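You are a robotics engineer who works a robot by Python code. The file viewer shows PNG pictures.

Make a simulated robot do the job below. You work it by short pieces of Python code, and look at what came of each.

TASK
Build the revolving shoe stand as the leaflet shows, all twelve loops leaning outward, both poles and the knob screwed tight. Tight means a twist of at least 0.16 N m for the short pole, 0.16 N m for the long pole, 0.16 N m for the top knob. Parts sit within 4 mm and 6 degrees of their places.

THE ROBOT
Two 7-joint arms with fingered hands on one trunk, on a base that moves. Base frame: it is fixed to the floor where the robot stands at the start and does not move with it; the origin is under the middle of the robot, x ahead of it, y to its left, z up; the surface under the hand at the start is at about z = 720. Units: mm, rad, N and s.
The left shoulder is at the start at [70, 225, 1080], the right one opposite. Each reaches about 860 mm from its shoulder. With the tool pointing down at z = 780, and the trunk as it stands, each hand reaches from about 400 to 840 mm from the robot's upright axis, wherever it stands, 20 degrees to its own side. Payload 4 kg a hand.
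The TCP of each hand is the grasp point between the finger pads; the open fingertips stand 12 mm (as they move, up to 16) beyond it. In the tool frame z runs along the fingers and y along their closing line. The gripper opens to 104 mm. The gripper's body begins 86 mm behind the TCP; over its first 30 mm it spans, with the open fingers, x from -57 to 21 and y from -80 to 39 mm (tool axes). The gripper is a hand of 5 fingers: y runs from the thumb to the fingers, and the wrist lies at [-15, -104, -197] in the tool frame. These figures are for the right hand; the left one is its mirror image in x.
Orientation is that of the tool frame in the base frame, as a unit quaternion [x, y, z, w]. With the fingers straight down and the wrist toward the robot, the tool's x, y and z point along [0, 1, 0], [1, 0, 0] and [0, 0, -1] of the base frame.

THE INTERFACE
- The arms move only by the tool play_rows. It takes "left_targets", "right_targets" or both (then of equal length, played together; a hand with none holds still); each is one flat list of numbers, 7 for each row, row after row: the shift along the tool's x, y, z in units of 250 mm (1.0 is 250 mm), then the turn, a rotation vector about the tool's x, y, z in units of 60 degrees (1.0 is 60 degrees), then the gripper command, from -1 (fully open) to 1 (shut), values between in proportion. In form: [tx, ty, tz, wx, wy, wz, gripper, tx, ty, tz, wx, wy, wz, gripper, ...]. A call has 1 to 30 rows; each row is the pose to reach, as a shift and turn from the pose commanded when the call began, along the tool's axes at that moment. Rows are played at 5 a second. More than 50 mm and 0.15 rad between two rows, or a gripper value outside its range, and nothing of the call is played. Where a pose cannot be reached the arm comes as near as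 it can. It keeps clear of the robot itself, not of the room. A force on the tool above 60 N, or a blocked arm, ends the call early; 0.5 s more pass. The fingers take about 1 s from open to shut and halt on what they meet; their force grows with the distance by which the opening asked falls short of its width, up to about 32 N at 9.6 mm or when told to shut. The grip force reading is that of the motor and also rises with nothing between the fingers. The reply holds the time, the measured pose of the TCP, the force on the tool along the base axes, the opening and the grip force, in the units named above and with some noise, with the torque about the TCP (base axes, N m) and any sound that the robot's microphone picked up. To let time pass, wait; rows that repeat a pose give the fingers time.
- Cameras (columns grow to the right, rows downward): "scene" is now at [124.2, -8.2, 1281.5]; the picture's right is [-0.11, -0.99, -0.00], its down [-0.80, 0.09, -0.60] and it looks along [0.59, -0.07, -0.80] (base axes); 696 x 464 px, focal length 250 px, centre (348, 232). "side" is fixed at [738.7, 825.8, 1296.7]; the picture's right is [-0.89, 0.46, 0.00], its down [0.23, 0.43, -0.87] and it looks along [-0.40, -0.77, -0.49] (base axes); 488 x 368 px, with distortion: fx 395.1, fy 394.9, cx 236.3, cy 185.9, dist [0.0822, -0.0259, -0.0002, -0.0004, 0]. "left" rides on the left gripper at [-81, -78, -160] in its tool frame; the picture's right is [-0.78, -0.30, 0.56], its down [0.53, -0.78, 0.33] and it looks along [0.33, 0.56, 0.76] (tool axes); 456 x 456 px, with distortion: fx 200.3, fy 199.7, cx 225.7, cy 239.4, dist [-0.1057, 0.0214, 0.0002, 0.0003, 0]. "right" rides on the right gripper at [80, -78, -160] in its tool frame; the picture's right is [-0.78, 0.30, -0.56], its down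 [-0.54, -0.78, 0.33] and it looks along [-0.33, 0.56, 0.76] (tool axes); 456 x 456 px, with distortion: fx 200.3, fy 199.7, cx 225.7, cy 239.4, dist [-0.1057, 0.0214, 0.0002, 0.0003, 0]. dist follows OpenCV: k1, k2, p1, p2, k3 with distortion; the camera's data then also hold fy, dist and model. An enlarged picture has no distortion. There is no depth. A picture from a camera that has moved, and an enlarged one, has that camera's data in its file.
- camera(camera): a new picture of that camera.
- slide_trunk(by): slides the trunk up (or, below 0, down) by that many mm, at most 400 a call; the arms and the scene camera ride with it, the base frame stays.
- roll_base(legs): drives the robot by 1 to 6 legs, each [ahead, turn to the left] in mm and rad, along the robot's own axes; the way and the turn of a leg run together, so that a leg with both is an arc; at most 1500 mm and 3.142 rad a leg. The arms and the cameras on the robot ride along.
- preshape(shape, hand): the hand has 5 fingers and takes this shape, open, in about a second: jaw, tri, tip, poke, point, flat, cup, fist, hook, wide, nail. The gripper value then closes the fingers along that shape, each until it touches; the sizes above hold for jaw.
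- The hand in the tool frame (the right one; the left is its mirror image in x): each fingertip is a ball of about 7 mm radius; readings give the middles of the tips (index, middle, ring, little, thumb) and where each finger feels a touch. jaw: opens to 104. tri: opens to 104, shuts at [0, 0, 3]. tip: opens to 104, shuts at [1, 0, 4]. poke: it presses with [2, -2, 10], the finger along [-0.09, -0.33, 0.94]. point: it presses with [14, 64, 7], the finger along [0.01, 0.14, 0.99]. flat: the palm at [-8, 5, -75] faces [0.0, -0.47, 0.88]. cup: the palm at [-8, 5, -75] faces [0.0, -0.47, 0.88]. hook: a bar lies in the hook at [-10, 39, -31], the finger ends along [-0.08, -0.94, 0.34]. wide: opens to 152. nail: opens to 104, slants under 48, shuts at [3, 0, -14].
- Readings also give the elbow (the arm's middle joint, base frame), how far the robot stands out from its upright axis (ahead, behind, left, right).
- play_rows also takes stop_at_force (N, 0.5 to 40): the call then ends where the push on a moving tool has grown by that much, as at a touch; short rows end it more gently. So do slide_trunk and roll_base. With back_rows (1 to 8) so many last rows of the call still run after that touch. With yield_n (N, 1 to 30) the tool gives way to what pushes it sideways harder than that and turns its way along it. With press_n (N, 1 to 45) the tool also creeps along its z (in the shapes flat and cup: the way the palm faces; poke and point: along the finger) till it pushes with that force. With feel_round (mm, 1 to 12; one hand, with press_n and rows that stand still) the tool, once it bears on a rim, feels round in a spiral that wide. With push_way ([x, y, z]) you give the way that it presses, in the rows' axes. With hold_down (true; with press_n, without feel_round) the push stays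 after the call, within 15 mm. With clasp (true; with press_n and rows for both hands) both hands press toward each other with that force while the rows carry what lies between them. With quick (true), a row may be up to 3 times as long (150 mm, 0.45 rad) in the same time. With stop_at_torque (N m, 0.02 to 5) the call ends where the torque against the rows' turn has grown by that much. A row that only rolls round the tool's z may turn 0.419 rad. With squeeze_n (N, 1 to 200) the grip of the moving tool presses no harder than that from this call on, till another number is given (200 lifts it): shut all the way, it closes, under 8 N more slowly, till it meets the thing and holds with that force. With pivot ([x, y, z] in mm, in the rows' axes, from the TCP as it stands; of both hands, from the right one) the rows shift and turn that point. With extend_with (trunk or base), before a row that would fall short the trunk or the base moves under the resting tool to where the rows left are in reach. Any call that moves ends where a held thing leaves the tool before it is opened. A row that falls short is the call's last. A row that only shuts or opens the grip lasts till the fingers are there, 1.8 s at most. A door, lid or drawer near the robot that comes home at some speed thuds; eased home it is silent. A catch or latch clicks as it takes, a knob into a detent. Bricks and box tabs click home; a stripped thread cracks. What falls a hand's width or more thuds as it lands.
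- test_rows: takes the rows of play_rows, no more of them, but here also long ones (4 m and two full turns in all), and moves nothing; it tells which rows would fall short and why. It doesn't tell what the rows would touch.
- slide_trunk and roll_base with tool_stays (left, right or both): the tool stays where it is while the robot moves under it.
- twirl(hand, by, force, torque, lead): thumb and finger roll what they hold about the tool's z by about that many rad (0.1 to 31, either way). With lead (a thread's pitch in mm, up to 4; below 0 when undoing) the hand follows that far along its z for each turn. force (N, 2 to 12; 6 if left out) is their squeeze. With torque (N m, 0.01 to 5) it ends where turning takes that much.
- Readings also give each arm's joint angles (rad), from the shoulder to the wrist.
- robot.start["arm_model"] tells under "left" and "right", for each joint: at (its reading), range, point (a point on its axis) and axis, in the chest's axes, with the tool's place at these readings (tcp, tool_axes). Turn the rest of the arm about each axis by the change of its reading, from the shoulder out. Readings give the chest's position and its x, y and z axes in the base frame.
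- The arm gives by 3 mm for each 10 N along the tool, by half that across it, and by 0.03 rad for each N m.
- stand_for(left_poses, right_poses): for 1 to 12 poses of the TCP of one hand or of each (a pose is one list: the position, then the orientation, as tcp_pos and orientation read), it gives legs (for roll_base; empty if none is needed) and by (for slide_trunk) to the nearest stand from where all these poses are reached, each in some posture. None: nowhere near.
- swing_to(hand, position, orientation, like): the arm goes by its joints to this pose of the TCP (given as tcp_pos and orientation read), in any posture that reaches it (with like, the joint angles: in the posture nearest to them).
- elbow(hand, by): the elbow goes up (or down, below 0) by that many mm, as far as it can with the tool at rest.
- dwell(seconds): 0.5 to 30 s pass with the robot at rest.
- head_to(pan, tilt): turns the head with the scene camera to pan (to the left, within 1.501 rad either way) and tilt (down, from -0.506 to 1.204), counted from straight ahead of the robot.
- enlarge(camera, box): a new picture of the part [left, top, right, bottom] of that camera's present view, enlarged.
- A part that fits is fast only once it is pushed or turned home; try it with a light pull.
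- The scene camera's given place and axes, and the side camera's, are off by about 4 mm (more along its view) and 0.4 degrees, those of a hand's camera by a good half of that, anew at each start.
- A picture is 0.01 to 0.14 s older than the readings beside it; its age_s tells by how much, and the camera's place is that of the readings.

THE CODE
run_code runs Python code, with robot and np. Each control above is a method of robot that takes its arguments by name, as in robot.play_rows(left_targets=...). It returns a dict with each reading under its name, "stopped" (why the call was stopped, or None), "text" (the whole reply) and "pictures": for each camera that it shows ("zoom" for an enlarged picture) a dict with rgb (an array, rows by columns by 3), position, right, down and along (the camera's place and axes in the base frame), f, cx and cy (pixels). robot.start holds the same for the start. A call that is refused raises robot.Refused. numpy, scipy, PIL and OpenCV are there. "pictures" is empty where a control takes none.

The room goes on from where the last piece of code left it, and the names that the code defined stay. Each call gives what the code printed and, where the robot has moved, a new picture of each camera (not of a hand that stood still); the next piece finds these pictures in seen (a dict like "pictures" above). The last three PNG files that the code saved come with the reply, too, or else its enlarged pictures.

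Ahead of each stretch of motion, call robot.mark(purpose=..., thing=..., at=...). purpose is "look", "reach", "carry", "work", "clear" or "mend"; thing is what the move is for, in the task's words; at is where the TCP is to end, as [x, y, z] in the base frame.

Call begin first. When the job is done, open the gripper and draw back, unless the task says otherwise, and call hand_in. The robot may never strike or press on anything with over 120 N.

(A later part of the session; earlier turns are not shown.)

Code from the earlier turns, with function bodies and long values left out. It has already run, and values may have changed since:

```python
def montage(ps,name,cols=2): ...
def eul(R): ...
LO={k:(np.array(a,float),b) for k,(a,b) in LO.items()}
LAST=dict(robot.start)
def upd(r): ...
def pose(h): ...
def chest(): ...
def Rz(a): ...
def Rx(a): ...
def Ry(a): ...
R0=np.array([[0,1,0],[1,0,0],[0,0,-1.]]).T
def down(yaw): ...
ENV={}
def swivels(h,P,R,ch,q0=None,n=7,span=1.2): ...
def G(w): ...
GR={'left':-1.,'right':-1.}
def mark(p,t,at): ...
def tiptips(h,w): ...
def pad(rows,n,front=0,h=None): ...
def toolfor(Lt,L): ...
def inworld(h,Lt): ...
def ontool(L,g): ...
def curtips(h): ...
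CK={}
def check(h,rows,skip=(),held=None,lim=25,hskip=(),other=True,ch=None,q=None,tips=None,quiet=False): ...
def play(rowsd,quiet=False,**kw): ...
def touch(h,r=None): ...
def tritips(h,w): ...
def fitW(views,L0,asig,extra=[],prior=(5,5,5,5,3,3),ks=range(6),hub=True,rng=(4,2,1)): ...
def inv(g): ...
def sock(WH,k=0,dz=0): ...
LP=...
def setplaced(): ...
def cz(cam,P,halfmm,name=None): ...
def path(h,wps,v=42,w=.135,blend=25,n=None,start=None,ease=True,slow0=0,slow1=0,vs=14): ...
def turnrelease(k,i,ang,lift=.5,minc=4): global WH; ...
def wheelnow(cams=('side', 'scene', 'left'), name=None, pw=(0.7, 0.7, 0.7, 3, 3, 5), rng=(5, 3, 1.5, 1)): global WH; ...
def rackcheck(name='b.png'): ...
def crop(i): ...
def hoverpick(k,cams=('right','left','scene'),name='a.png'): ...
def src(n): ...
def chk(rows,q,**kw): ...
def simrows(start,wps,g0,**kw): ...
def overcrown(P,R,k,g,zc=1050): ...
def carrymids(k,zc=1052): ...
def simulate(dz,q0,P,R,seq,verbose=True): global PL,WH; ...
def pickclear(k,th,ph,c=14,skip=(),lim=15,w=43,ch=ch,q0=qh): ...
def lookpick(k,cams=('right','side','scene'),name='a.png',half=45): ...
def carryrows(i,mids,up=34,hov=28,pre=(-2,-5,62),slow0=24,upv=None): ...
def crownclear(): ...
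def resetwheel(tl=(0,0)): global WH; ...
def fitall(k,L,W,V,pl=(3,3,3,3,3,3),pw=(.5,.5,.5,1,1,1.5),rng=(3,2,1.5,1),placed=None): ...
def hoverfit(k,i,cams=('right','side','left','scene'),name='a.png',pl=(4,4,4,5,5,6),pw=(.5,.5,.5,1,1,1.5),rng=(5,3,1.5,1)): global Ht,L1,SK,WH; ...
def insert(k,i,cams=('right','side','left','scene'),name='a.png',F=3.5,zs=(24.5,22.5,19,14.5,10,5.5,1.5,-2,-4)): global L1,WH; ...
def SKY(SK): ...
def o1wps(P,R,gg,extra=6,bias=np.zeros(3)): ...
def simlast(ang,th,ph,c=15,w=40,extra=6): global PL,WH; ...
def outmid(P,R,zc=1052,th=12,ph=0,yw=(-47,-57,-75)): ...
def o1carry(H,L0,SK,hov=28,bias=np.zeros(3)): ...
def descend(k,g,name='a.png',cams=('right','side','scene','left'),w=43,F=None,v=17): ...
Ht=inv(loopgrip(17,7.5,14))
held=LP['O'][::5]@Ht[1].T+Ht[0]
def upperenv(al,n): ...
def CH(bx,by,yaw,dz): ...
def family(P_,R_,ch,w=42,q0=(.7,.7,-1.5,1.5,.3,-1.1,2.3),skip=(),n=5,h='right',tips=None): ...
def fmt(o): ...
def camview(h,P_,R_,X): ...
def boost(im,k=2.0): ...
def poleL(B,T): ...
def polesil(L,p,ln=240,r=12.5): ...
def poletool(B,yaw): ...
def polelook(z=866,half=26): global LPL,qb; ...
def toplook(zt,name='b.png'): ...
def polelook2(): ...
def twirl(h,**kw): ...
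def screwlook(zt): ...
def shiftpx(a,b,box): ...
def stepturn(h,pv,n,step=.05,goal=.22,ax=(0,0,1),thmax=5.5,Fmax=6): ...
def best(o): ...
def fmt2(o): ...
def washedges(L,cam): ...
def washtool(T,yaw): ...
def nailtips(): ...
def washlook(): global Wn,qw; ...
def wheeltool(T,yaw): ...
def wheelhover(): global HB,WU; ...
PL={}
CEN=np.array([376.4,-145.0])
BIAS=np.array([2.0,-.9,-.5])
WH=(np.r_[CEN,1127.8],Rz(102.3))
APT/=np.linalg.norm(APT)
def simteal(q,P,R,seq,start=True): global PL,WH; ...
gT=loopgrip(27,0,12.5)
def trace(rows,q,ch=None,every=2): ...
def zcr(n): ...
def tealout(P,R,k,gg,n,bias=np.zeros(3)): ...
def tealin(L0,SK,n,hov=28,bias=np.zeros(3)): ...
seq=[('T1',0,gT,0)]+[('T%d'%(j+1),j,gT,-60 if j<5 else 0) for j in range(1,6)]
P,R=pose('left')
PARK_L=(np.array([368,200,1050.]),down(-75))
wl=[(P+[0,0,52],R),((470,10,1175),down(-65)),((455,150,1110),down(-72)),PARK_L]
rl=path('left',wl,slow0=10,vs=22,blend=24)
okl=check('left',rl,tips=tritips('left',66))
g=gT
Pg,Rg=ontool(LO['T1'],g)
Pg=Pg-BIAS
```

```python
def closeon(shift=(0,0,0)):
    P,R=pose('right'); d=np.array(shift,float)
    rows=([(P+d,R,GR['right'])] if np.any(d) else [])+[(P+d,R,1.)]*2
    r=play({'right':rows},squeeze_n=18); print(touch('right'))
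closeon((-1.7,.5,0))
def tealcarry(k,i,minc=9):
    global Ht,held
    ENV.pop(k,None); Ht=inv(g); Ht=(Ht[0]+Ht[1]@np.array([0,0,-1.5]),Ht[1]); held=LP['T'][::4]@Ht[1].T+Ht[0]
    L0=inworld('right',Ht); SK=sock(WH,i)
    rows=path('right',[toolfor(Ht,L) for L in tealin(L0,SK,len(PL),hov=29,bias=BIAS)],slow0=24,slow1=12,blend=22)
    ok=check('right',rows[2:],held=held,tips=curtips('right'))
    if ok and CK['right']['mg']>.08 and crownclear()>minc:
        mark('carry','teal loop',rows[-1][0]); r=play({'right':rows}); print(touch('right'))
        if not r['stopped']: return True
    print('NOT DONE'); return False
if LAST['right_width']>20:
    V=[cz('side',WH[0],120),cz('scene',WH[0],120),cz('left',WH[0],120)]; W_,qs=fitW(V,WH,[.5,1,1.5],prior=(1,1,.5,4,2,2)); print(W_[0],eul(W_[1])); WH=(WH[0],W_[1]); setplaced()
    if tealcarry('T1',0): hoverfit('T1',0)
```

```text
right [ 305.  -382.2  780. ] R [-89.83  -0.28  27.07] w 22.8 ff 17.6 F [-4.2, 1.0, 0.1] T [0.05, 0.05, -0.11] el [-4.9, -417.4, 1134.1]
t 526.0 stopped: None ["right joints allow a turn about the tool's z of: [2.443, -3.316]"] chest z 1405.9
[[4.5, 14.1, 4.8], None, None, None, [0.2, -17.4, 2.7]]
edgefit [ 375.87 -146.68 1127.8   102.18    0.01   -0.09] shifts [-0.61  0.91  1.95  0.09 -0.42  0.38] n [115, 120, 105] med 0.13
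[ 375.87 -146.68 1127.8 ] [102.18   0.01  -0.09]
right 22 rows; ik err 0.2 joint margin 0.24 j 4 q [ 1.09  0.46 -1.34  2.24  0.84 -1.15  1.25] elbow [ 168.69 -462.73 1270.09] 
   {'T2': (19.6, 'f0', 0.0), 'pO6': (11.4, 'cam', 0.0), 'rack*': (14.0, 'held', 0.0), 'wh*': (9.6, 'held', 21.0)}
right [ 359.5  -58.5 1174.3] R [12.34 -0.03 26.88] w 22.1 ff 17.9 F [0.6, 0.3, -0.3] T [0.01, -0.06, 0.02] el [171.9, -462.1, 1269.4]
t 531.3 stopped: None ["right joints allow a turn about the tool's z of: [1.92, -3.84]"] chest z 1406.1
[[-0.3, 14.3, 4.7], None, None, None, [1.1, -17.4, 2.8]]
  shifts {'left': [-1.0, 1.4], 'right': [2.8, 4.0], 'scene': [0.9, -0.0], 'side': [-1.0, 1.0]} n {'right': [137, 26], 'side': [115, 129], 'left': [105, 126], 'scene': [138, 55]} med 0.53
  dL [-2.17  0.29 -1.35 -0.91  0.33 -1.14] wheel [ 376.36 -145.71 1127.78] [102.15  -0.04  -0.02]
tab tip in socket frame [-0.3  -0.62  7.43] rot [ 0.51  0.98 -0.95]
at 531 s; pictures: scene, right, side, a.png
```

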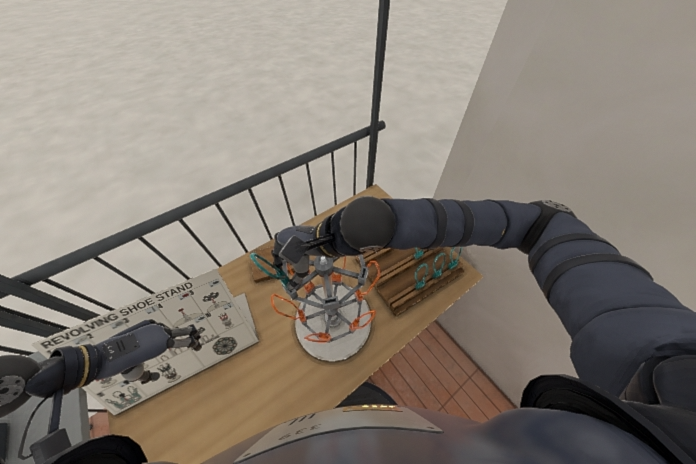

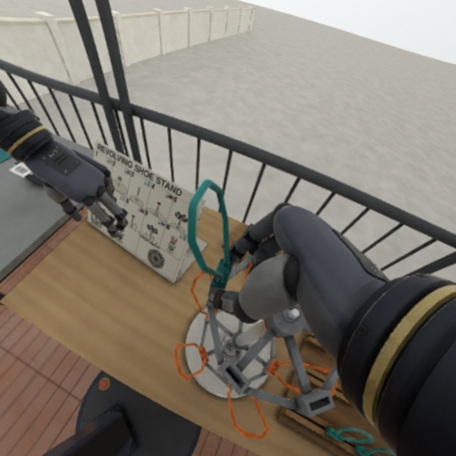

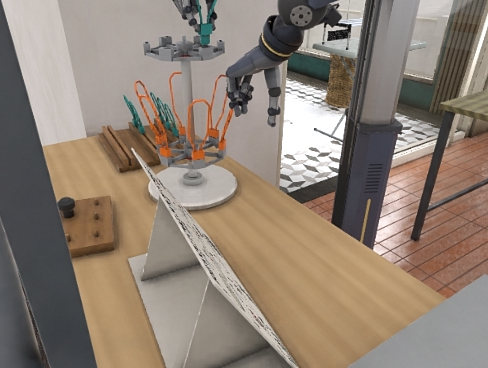

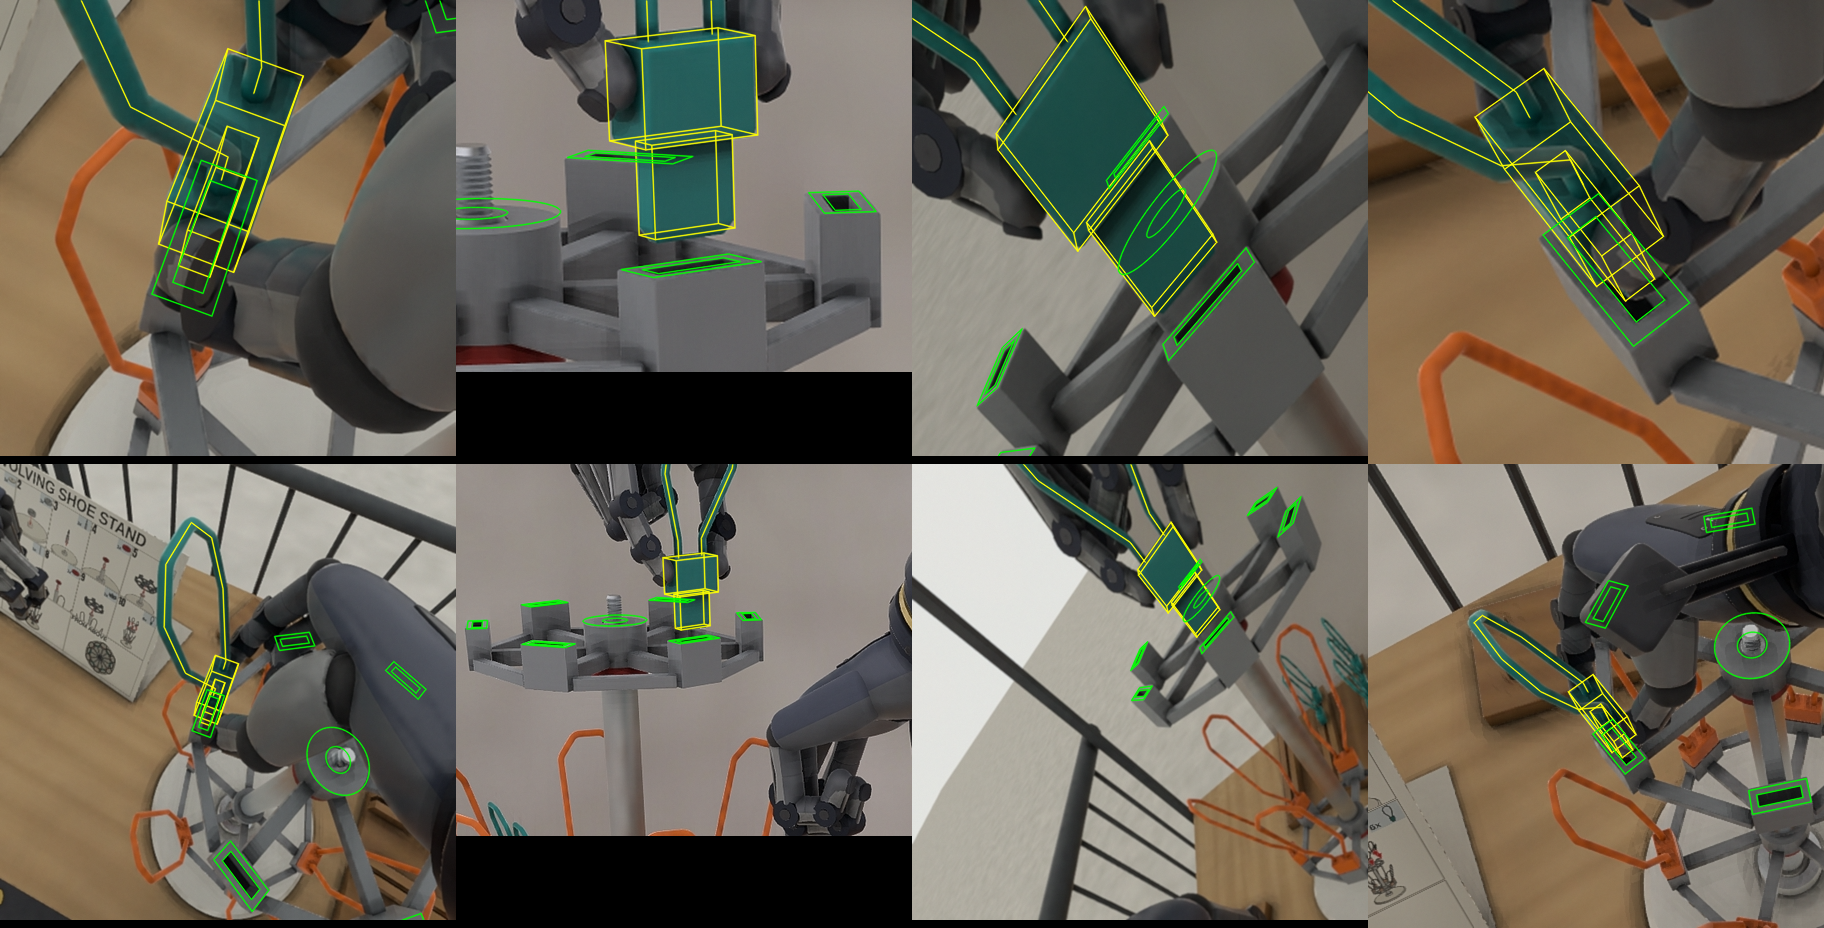

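```python
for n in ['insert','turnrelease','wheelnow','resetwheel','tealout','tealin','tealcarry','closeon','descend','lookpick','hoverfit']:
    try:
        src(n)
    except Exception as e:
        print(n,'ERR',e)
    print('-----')
print(pose('right'), pose('left'), chest())
```

```text
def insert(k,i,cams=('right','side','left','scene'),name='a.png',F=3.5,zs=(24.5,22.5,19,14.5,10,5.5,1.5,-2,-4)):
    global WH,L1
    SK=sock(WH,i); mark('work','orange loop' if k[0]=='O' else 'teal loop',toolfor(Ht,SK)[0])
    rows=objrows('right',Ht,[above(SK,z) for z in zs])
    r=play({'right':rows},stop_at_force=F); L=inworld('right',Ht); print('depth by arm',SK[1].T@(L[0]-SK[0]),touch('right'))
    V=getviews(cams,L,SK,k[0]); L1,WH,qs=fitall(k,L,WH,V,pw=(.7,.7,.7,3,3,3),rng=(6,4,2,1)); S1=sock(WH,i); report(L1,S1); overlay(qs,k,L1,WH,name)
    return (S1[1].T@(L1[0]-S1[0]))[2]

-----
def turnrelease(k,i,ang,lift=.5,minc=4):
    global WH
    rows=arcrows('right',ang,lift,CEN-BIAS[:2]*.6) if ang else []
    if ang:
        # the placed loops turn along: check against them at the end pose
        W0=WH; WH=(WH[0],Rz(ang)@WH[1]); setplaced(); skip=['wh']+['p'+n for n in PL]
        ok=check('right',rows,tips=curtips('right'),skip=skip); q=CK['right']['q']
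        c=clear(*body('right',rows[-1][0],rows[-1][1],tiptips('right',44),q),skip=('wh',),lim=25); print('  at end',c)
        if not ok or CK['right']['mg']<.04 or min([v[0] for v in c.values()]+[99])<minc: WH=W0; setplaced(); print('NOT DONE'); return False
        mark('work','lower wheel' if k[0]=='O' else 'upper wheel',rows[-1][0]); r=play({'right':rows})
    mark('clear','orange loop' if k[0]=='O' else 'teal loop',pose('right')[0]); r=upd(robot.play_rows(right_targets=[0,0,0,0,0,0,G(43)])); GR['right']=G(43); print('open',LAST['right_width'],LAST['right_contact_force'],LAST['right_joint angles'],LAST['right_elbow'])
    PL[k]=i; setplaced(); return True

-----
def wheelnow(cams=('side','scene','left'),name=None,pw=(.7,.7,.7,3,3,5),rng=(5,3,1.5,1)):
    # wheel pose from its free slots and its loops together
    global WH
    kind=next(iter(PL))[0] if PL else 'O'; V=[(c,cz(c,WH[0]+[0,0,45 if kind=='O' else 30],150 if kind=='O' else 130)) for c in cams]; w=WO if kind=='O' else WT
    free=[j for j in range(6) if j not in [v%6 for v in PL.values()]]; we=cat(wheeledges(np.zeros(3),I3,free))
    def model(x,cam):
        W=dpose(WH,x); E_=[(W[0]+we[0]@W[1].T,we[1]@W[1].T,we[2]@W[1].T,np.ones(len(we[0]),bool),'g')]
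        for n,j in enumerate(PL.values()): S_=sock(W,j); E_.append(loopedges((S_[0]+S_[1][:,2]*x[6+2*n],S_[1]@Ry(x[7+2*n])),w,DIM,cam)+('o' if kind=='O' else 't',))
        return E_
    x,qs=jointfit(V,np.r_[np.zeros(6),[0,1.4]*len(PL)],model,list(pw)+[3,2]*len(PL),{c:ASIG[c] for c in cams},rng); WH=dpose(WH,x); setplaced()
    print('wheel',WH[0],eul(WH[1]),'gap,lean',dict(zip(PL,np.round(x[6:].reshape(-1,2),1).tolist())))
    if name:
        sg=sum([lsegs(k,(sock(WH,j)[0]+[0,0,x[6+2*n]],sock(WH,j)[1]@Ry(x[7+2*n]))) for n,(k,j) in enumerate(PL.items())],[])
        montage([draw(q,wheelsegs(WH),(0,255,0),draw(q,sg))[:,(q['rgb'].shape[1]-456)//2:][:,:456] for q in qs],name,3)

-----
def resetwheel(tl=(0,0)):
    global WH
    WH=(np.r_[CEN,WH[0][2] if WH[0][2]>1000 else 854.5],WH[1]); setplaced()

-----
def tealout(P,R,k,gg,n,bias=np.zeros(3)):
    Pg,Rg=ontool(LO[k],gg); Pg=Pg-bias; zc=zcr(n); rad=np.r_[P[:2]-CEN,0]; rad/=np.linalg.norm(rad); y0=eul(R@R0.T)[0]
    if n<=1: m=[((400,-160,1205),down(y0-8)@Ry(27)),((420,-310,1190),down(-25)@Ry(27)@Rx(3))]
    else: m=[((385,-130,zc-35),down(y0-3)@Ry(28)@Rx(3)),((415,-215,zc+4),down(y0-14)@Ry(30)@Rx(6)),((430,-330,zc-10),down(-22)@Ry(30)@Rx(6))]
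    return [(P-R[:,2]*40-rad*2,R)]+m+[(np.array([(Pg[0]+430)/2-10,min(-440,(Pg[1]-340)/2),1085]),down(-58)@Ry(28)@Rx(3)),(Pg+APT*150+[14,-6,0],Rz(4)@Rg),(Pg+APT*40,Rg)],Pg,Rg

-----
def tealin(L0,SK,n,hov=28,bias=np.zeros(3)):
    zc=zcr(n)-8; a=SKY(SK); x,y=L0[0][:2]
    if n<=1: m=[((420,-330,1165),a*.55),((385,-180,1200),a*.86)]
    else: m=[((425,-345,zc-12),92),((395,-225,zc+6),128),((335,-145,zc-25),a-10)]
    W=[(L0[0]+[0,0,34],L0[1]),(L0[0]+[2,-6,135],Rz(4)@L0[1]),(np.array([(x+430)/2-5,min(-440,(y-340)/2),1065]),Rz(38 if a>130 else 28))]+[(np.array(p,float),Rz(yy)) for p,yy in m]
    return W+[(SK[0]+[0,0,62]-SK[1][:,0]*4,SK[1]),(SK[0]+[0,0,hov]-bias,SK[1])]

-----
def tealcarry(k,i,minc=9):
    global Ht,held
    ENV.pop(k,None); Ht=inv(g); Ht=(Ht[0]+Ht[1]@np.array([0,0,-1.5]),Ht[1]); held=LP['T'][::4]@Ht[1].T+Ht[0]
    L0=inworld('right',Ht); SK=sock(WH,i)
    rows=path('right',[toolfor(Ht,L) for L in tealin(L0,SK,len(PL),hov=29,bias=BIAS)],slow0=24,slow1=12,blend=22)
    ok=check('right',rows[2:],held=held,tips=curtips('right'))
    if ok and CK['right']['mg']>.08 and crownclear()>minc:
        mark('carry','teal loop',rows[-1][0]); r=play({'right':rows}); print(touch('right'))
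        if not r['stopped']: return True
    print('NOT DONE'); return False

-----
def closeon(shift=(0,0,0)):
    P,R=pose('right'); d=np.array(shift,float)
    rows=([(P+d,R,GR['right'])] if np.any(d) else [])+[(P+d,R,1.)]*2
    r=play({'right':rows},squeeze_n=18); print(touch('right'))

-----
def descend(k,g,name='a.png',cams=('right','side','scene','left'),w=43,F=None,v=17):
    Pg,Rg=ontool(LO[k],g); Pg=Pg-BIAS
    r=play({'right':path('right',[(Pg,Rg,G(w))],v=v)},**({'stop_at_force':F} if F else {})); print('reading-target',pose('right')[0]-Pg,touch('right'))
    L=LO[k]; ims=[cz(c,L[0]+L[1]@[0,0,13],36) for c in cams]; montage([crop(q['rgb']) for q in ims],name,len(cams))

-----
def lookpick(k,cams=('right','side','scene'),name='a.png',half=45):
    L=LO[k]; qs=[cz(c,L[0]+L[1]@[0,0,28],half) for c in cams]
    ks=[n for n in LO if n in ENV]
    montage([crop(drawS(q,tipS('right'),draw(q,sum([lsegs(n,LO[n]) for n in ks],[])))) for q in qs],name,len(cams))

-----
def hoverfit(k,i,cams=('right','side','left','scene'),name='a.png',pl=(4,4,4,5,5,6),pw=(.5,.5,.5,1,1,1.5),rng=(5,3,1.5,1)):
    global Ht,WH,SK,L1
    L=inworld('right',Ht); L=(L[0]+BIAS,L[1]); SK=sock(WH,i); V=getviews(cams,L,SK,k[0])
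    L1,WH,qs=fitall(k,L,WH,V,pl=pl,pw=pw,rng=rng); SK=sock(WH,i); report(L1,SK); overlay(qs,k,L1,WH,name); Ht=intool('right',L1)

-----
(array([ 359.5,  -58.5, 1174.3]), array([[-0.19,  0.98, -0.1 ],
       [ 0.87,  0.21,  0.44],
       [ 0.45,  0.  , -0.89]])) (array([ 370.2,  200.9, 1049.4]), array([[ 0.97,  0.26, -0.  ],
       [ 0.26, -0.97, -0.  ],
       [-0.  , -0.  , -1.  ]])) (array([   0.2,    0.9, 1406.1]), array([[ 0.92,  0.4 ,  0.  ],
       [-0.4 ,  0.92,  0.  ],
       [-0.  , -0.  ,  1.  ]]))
at 531 s; pictures: none, as the robot has not moved
```

```python
print(insert('T1',0,zs=(25,22.5,19,14.5,10,5.5,1.5,-2,-3.5)))
```

```text
right [ 358.1  -59.1 1144.5] R [13.23 -0.66 28.27] w 22.2 ff 17.9 F [0.5, 0.1, 2.1] T [-0.01, -0.01, 0.0] el [152.7, -465.9, 1248.8]
t 533.4 stopped: None ["right joints allow a turn about the tool's z of: [1.92, -0.698]"] chest z 1406.2
depth by arm [ 0.18  0.53 -2.29] [[-0.2, 13.6, 4.7], None, None, None, [0.9, -17.2, 3.5]]
  shifts {'left': [-1.4, 2.9], 'right': [1.4, 3.6], 'scene': [0.1, 0.2], 'side': [-1.0, 1.7]} n {'right': [162, 30], 'side': [145, 141], 'left': [131, 127], 'scene': [176, 54]} med 0.52
  dL [ 1.25  1.18 -0.19 -0.45 -0.22 -0.07] wheel [ 376.51 -144.76 1127.33] [102.14   2.44  -0.18]
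tab tip in socket frame [  1.01  -0.59 -18.17] rot [-0.05 -2.42 -0.11]
1.8803775754510181
at 533 s; pictures: scene, right, side, a.png
```

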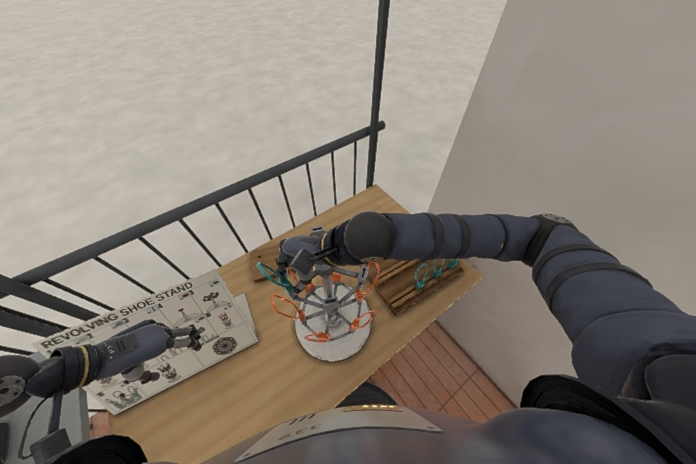

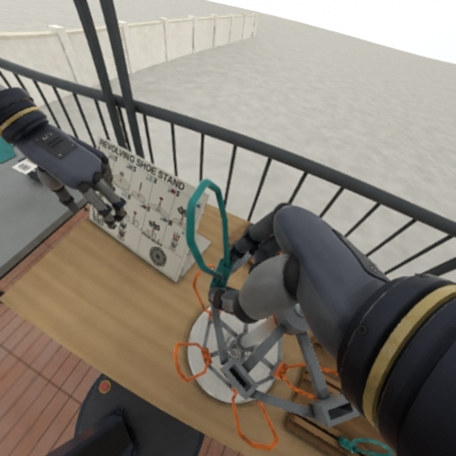

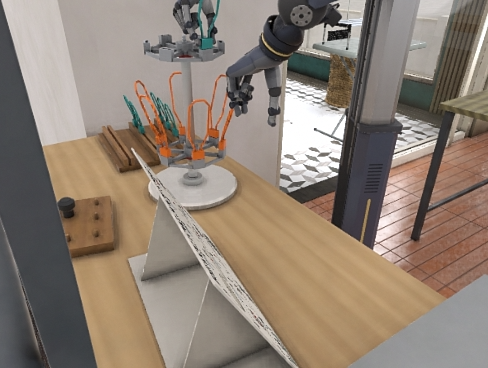

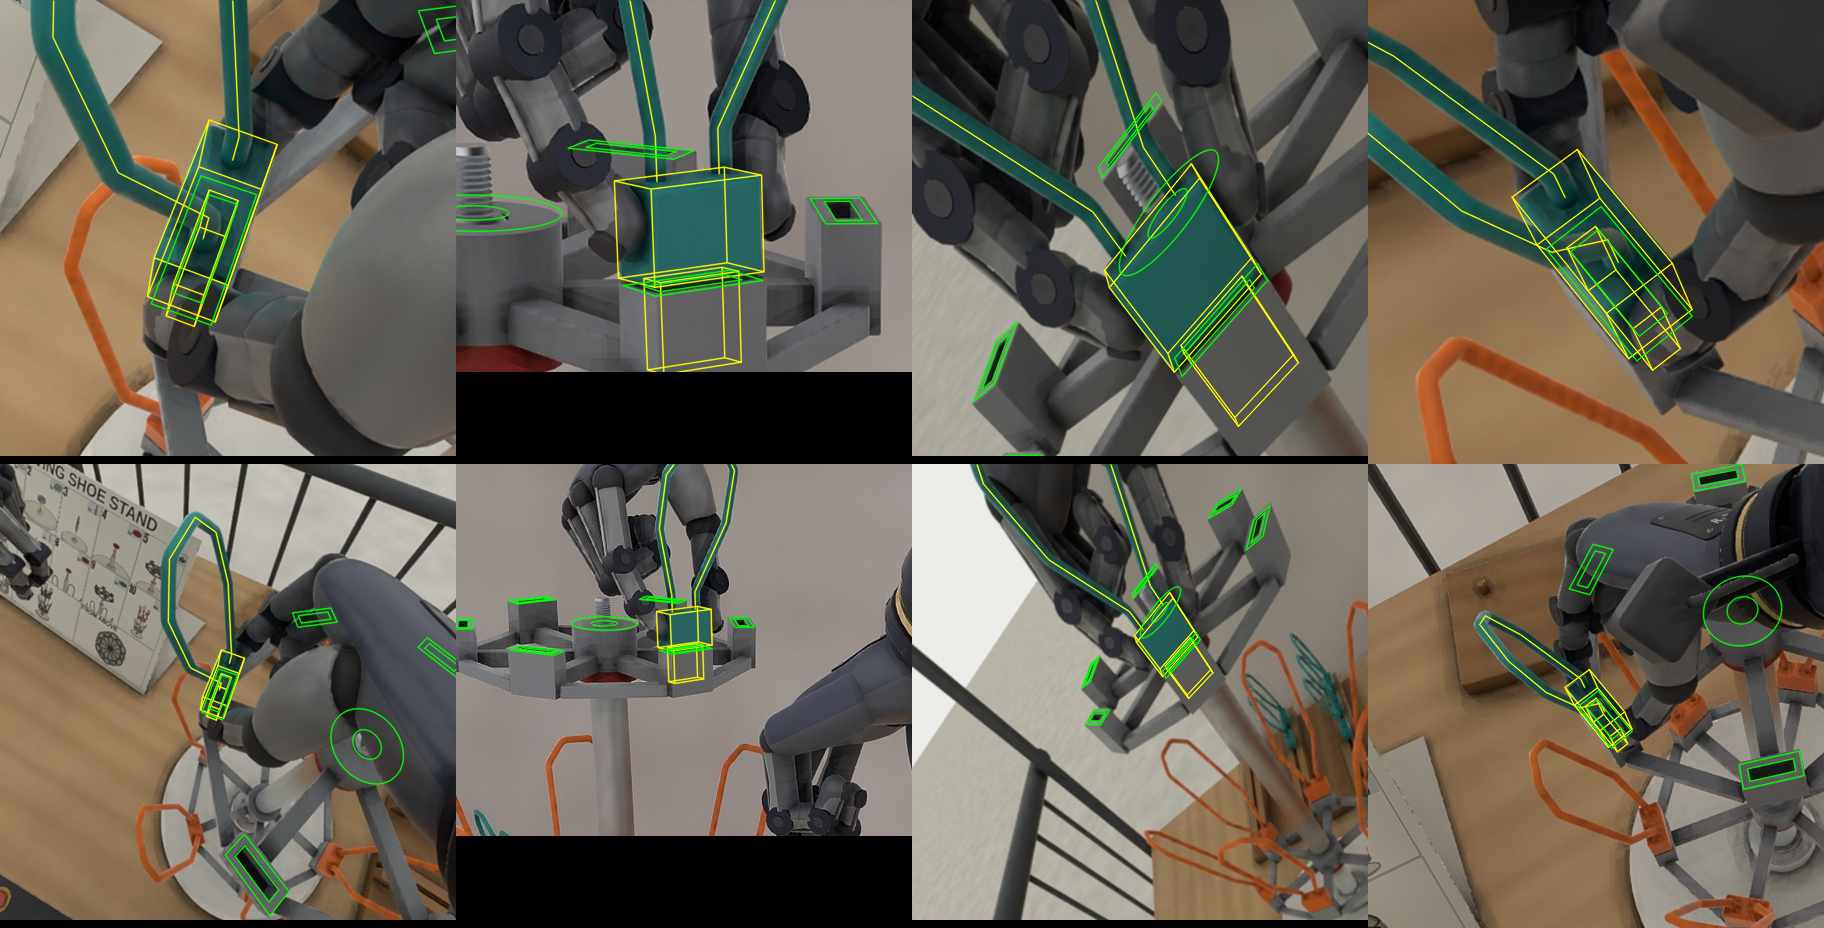

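```python
turnrelease('T1',0,0); wheelnow(name='a.png')
q=cz('side',sock(WH,0)[0]+[0,0,5],30); q2=cz('left',sock(WH,0)[0]+[0,0,5],30)
montage([q['rgb'],q2['rgb']],'b.png',2)
```

```text
open 41.4 [0.3, -0.2, -0.6] [1.009, 0.492, -1.367, 2.211, 0.785, -1.065, 1.189] [152.7, -465.9, 1248.8]
  shifts {'side': [-0.2, 2.1], 'scene': [0.3, 1.0], 'left': [-0.3, 2.4]} n {'side': [69, 101], 'scene': [45, 92], 'left': [69, 85]} med 0.38
wheel [ 375.82 -144.54 1127.35] [102.05   1.87  -0.17] gap,lean {'T1': [0.6, -0.5]}
at 535 s; pictures: scene, right, side, a.png, b.png
```

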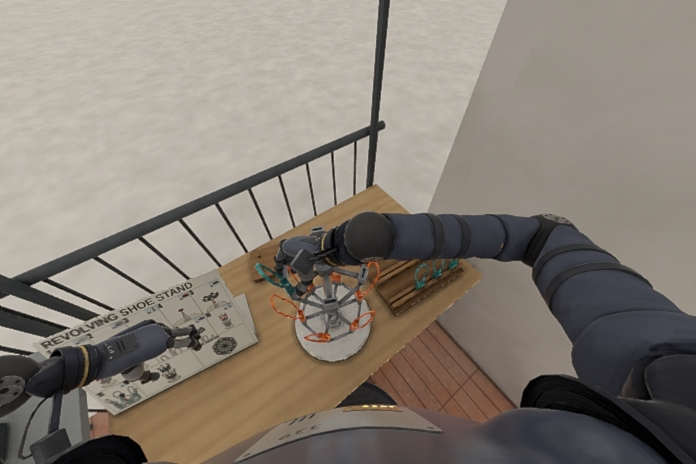

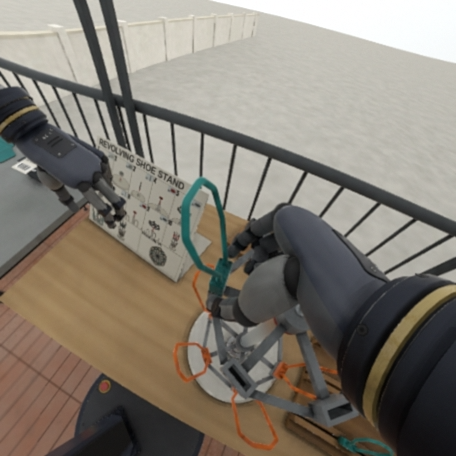

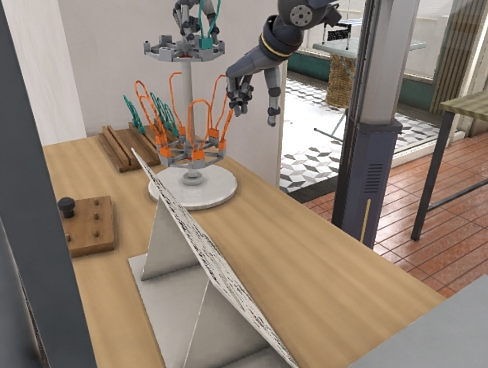

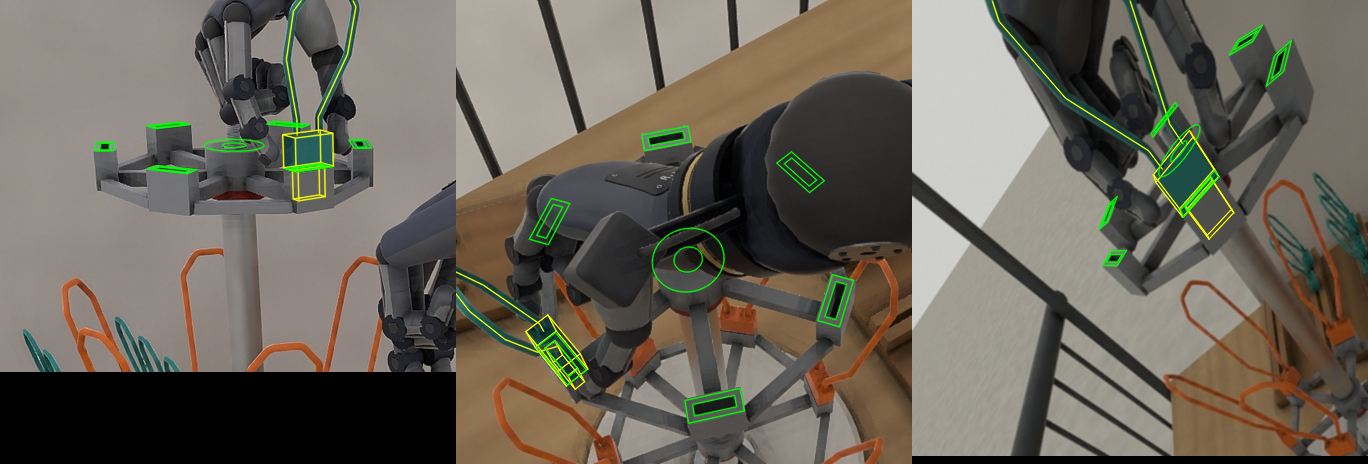

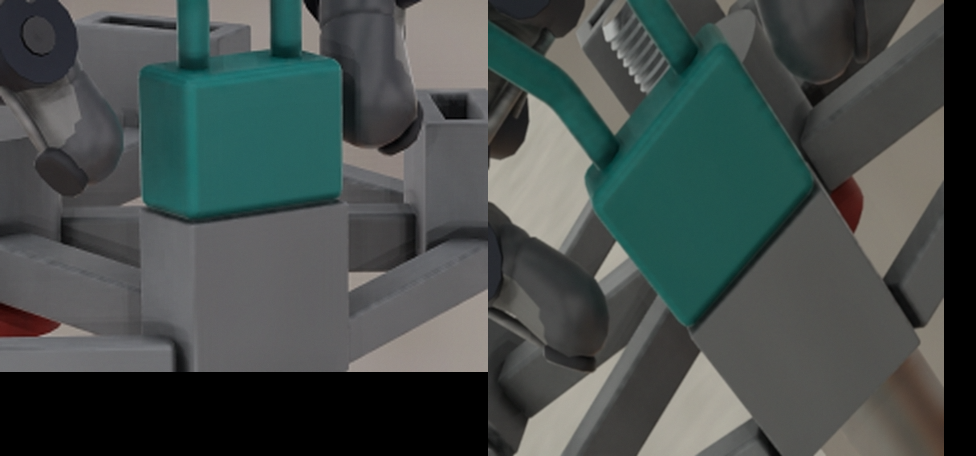

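```python
resetwheel()
P,R=pose('right'); wps,Pg,Rg=tealout(P,R,'T2',g,len(PL),BIAS)
wps=[(w[0],w[1],G(43)) for w in wps]
rows=path('right',wps)
print(len(rows),Pg)
ok=check('right',rows,tips=tiptips('right',44)); print(ok,CK['right']['mg'],crownclear())
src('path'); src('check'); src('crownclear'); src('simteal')
```

```text
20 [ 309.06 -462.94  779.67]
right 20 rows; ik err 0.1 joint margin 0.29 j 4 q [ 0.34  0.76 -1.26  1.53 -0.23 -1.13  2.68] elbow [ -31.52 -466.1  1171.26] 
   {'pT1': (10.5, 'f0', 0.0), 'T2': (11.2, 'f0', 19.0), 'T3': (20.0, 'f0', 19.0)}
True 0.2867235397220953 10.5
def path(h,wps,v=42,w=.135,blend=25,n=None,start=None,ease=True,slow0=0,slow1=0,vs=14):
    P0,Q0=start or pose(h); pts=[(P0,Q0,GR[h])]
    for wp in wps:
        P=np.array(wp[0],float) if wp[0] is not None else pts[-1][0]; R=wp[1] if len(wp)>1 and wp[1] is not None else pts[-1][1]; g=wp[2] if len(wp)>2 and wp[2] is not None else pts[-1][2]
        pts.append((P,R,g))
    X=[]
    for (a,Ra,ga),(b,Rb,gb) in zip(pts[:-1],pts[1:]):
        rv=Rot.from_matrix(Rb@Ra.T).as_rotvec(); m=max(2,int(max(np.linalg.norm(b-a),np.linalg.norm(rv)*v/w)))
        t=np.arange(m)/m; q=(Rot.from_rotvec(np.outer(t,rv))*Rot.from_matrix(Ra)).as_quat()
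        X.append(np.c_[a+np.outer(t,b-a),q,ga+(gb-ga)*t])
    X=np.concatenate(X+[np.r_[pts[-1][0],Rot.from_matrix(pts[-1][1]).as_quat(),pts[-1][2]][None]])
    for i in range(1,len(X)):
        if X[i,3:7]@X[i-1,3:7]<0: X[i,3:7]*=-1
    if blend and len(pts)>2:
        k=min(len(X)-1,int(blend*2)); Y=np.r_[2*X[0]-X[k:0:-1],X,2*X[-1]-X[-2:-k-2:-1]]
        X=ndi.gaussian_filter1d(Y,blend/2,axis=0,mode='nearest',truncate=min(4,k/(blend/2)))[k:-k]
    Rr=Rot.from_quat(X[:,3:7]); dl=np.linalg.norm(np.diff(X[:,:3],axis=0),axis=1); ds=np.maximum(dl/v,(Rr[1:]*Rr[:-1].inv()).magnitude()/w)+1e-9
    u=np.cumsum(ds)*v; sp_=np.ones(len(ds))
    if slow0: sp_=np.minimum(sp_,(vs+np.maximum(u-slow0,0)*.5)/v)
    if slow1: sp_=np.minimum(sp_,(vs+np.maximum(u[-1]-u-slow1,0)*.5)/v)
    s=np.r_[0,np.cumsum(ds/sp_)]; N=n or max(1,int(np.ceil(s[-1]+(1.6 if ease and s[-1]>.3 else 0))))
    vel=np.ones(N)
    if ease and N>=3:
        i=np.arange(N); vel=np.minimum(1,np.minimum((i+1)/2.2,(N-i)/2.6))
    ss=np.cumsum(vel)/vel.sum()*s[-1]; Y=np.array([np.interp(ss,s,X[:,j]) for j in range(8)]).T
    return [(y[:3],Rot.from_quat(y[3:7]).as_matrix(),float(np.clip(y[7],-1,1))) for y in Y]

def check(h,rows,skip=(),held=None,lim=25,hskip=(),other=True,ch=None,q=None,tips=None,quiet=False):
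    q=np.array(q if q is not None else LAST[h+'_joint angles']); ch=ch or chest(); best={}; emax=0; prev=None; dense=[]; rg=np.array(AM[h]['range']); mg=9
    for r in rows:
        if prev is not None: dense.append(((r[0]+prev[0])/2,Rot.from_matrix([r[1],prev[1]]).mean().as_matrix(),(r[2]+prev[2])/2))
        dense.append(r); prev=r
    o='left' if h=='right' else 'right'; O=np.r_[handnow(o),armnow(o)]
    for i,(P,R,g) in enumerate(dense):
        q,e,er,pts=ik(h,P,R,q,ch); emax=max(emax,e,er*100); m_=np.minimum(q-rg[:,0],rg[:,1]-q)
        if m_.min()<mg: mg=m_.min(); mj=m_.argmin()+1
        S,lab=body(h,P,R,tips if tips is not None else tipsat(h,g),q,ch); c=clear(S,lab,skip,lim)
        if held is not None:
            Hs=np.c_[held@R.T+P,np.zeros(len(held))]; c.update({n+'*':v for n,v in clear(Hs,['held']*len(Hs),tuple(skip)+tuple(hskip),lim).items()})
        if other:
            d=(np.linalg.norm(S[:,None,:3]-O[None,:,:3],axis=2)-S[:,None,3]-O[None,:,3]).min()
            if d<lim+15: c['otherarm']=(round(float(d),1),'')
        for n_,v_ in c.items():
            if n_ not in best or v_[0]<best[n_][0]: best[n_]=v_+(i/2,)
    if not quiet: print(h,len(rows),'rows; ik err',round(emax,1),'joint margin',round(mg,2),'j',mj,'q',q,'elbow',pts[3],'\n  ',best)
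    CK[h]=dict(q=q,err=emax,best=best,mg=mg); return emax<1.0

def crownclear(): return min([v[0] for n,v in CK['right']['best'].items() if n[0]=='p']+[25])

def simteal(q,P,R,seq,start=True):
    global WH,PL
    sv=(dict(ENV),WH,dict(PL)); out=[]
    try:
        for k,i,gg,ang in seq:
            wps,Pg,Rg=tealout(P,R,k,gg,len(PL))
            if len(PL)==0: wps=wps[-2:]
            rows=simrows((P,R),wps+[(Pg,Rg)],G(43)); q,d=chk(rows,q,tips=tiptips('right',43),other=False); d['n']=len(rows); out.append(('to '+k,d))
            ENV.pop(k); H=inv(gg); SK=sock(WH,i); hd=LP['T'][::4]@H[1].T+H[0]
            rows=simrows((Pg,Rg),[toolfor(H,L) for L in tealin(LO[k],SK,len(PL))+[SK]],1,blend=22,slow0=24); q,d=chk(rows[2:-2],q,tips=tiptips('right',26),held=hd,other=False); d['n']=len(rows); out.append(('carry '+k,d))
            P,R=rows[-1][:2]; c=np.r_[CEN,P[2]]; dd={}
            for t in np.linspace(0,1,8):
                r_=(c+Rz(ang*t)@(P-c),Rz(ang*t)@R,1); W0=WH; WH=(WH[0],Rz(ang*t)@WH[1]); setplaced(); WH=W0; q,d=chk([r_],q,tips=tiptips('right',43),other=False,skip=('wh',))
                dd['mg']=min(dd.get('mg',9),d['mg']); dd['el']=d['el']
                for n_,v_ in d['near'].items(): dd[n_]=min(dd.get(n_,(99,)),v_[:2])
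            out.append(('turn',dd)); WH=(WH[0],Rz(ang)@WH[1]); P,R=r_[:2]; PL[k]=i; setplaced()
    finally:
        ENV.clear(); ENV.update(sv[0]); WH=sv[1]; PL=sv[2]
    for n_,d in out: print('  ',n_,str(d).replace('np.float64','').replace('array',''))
at 535 s; pictures: none, as the robot has not moved
```

```python
mark('reach','teal loop',Pg); r=play({'right':rows}); lookpick('T2')
```

```text
right [ 301.6 -463.   820. ] R [-89.44  -0.14  27.77] w 41.4 ff 0.2 F [0.7, 0.7, -0.1] T [0.0, 0.03, 0.01] el [-26.9, -466.8, 1173.5]
t 539.4 stopped: None ["right joints allow a turn about the tool's z of: [3.84, -3.316]"] chest z 1406.6
at 539 s; pictures: scene, right, side, a.png
```

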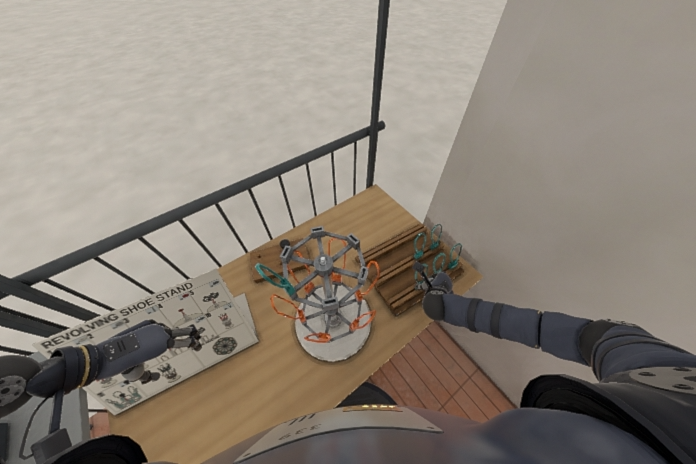

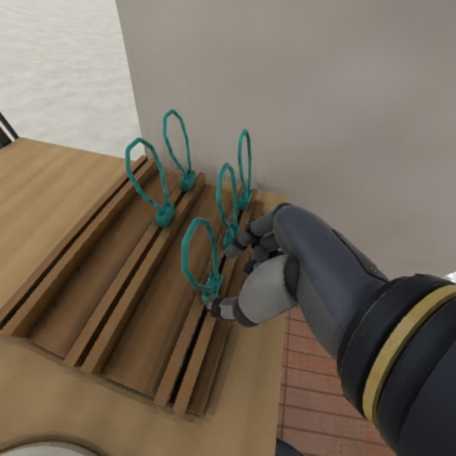

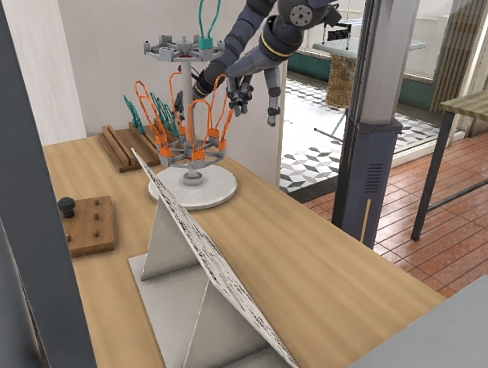

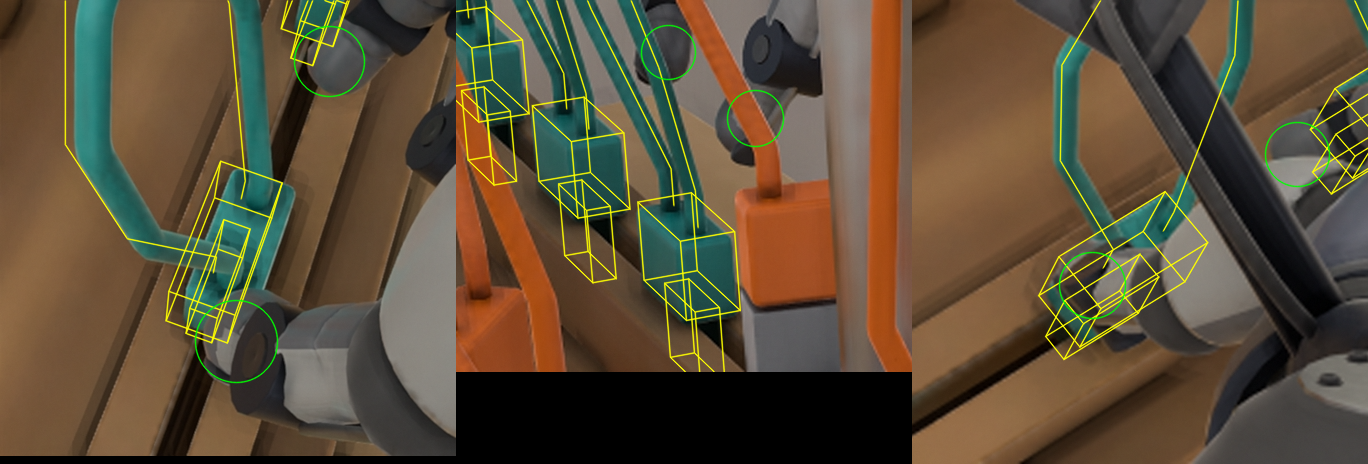

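```python
descend('T2',g,cams=('right','side','scene'))
```

```text
right [ 307.1 -465.1  780. ] R [-89.28   0.06  27.18] w 41.4 ff 0.1 F [-0.1, 0.3, 0.1] T [0.0, -0.02, -0.03] el [-16.1, -446.1, 1153.3]
t 540.8 stopped: None ["right joints allow a turn about the tool's z of: [3.491, -1.571]"] chest z 1406.6
reading-target [-1.96 -2.16  0.33] None
at 541 s; pictures: scene, right, side, a.png
```

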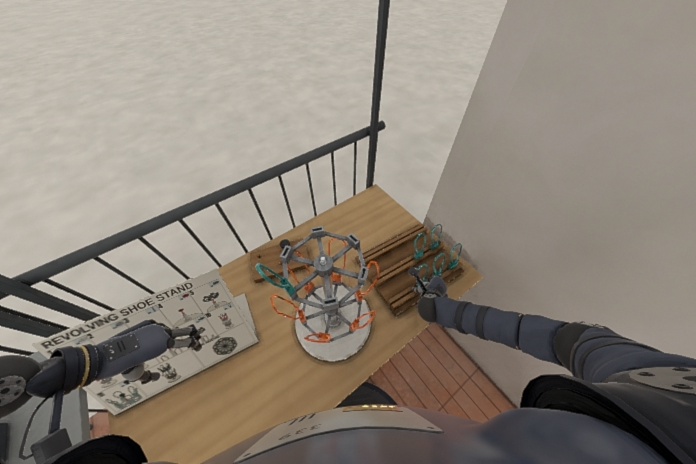

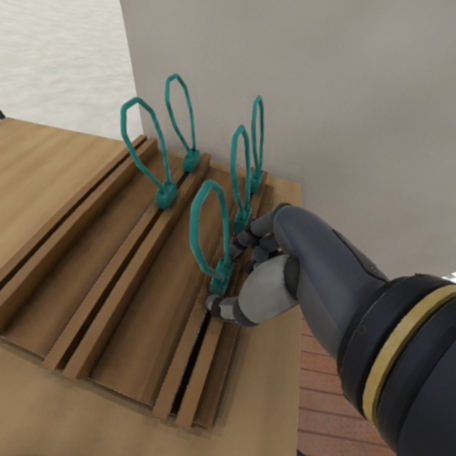

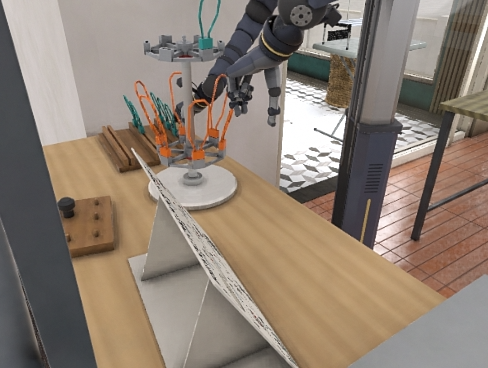

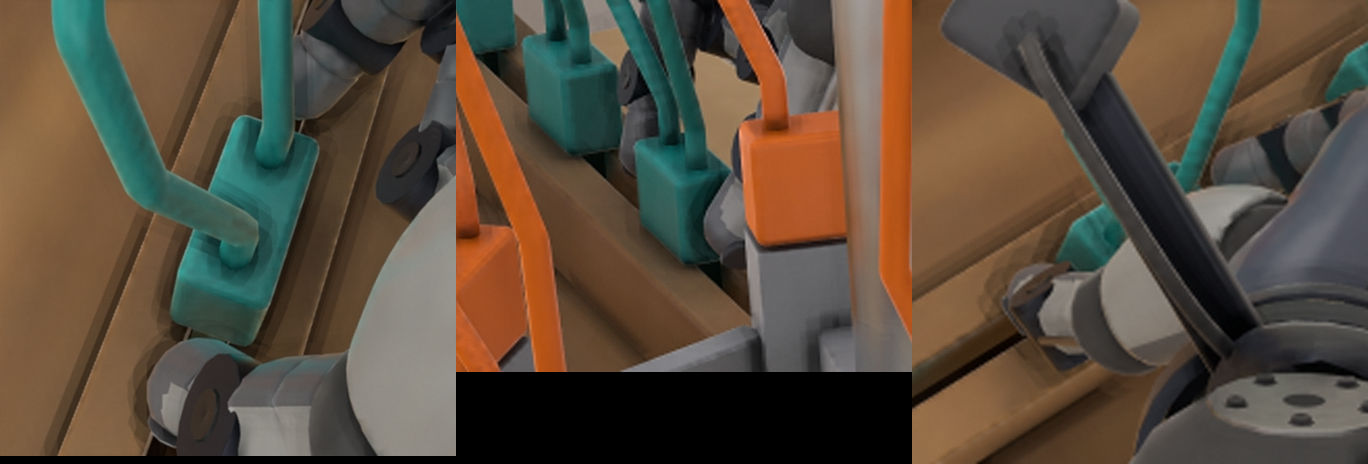

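```python
closeon()
if 19<LAST['right_width']<25 and tealcarry('T2',1): hoverfit('T2',1)
```

```text
right [ 307.3 -464.9  780.1] R [-89.28   0.06  27.07] w 22.9 ff 18.1 F [0.3, 0.0, -1.0] T [0.02, 0.01, 0.02] el [-16.1, -446.1, 1153.3]
t 542.5 stopped: None ["right joints allow a turn about the tool's z of: [3.491, -1.571]"] chest z 1406.6
[[-0.3, 14.9, 4.5], None, None, None, [-0.3, -15.4, 3.0]]
right 28 rows; ik err 0.2 joint margin 0.34 j 7 q [ 1.19  0.53 -1.32  1.97  1.84 -1.24 -0.19] elbow [ 163.59 -482.09 1300.34] 
   {'T3': (16.8, 'f0', 0.0), 'rack*': (13.2, 'held', 0.0), 'wh*': (9.6, 'held', 27.0)}
right [ 292.7 -114.1 1169.1] R [71.81  1.61 25.98] w 22.4 ff 17.5 F [-0.6, -0.5, -0.3] T [0.0, -0.01, 0.05] el [164.3, -481.3, 1297.9]
t 549.0 stopped: None ["right joints allow a turn about the tool's z of: [3.491, -2.793]"] chest z 1406.3
[[-0.2, 15.0, 3.8], None, None, None, [-1.1, -16.4, 2.7]]
  shifts {'left': [-0.1, 3.6], 'right': [0.3, 5.6], 'scene': [-0.7, 1.5], 'side': [-0.1, 2.8]} n {'right': [139, 30, 48], 'side': [75, 77, 164], 'left': [47, 120, 100], 'scene': [158, 82, 104]} med 0.53
  dL [-0.85  1.65 -0.97 -0.59 -0.79  1.08] wheel [ 376.02 -143.49 1126.85] [101.96   1.71  -0.21]
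tab tip in socket frame [-1.79 -1.17  5.24] rot [0.53 0.94 0.92]
at 549 s; pictures: scene, right, side, a.png
```

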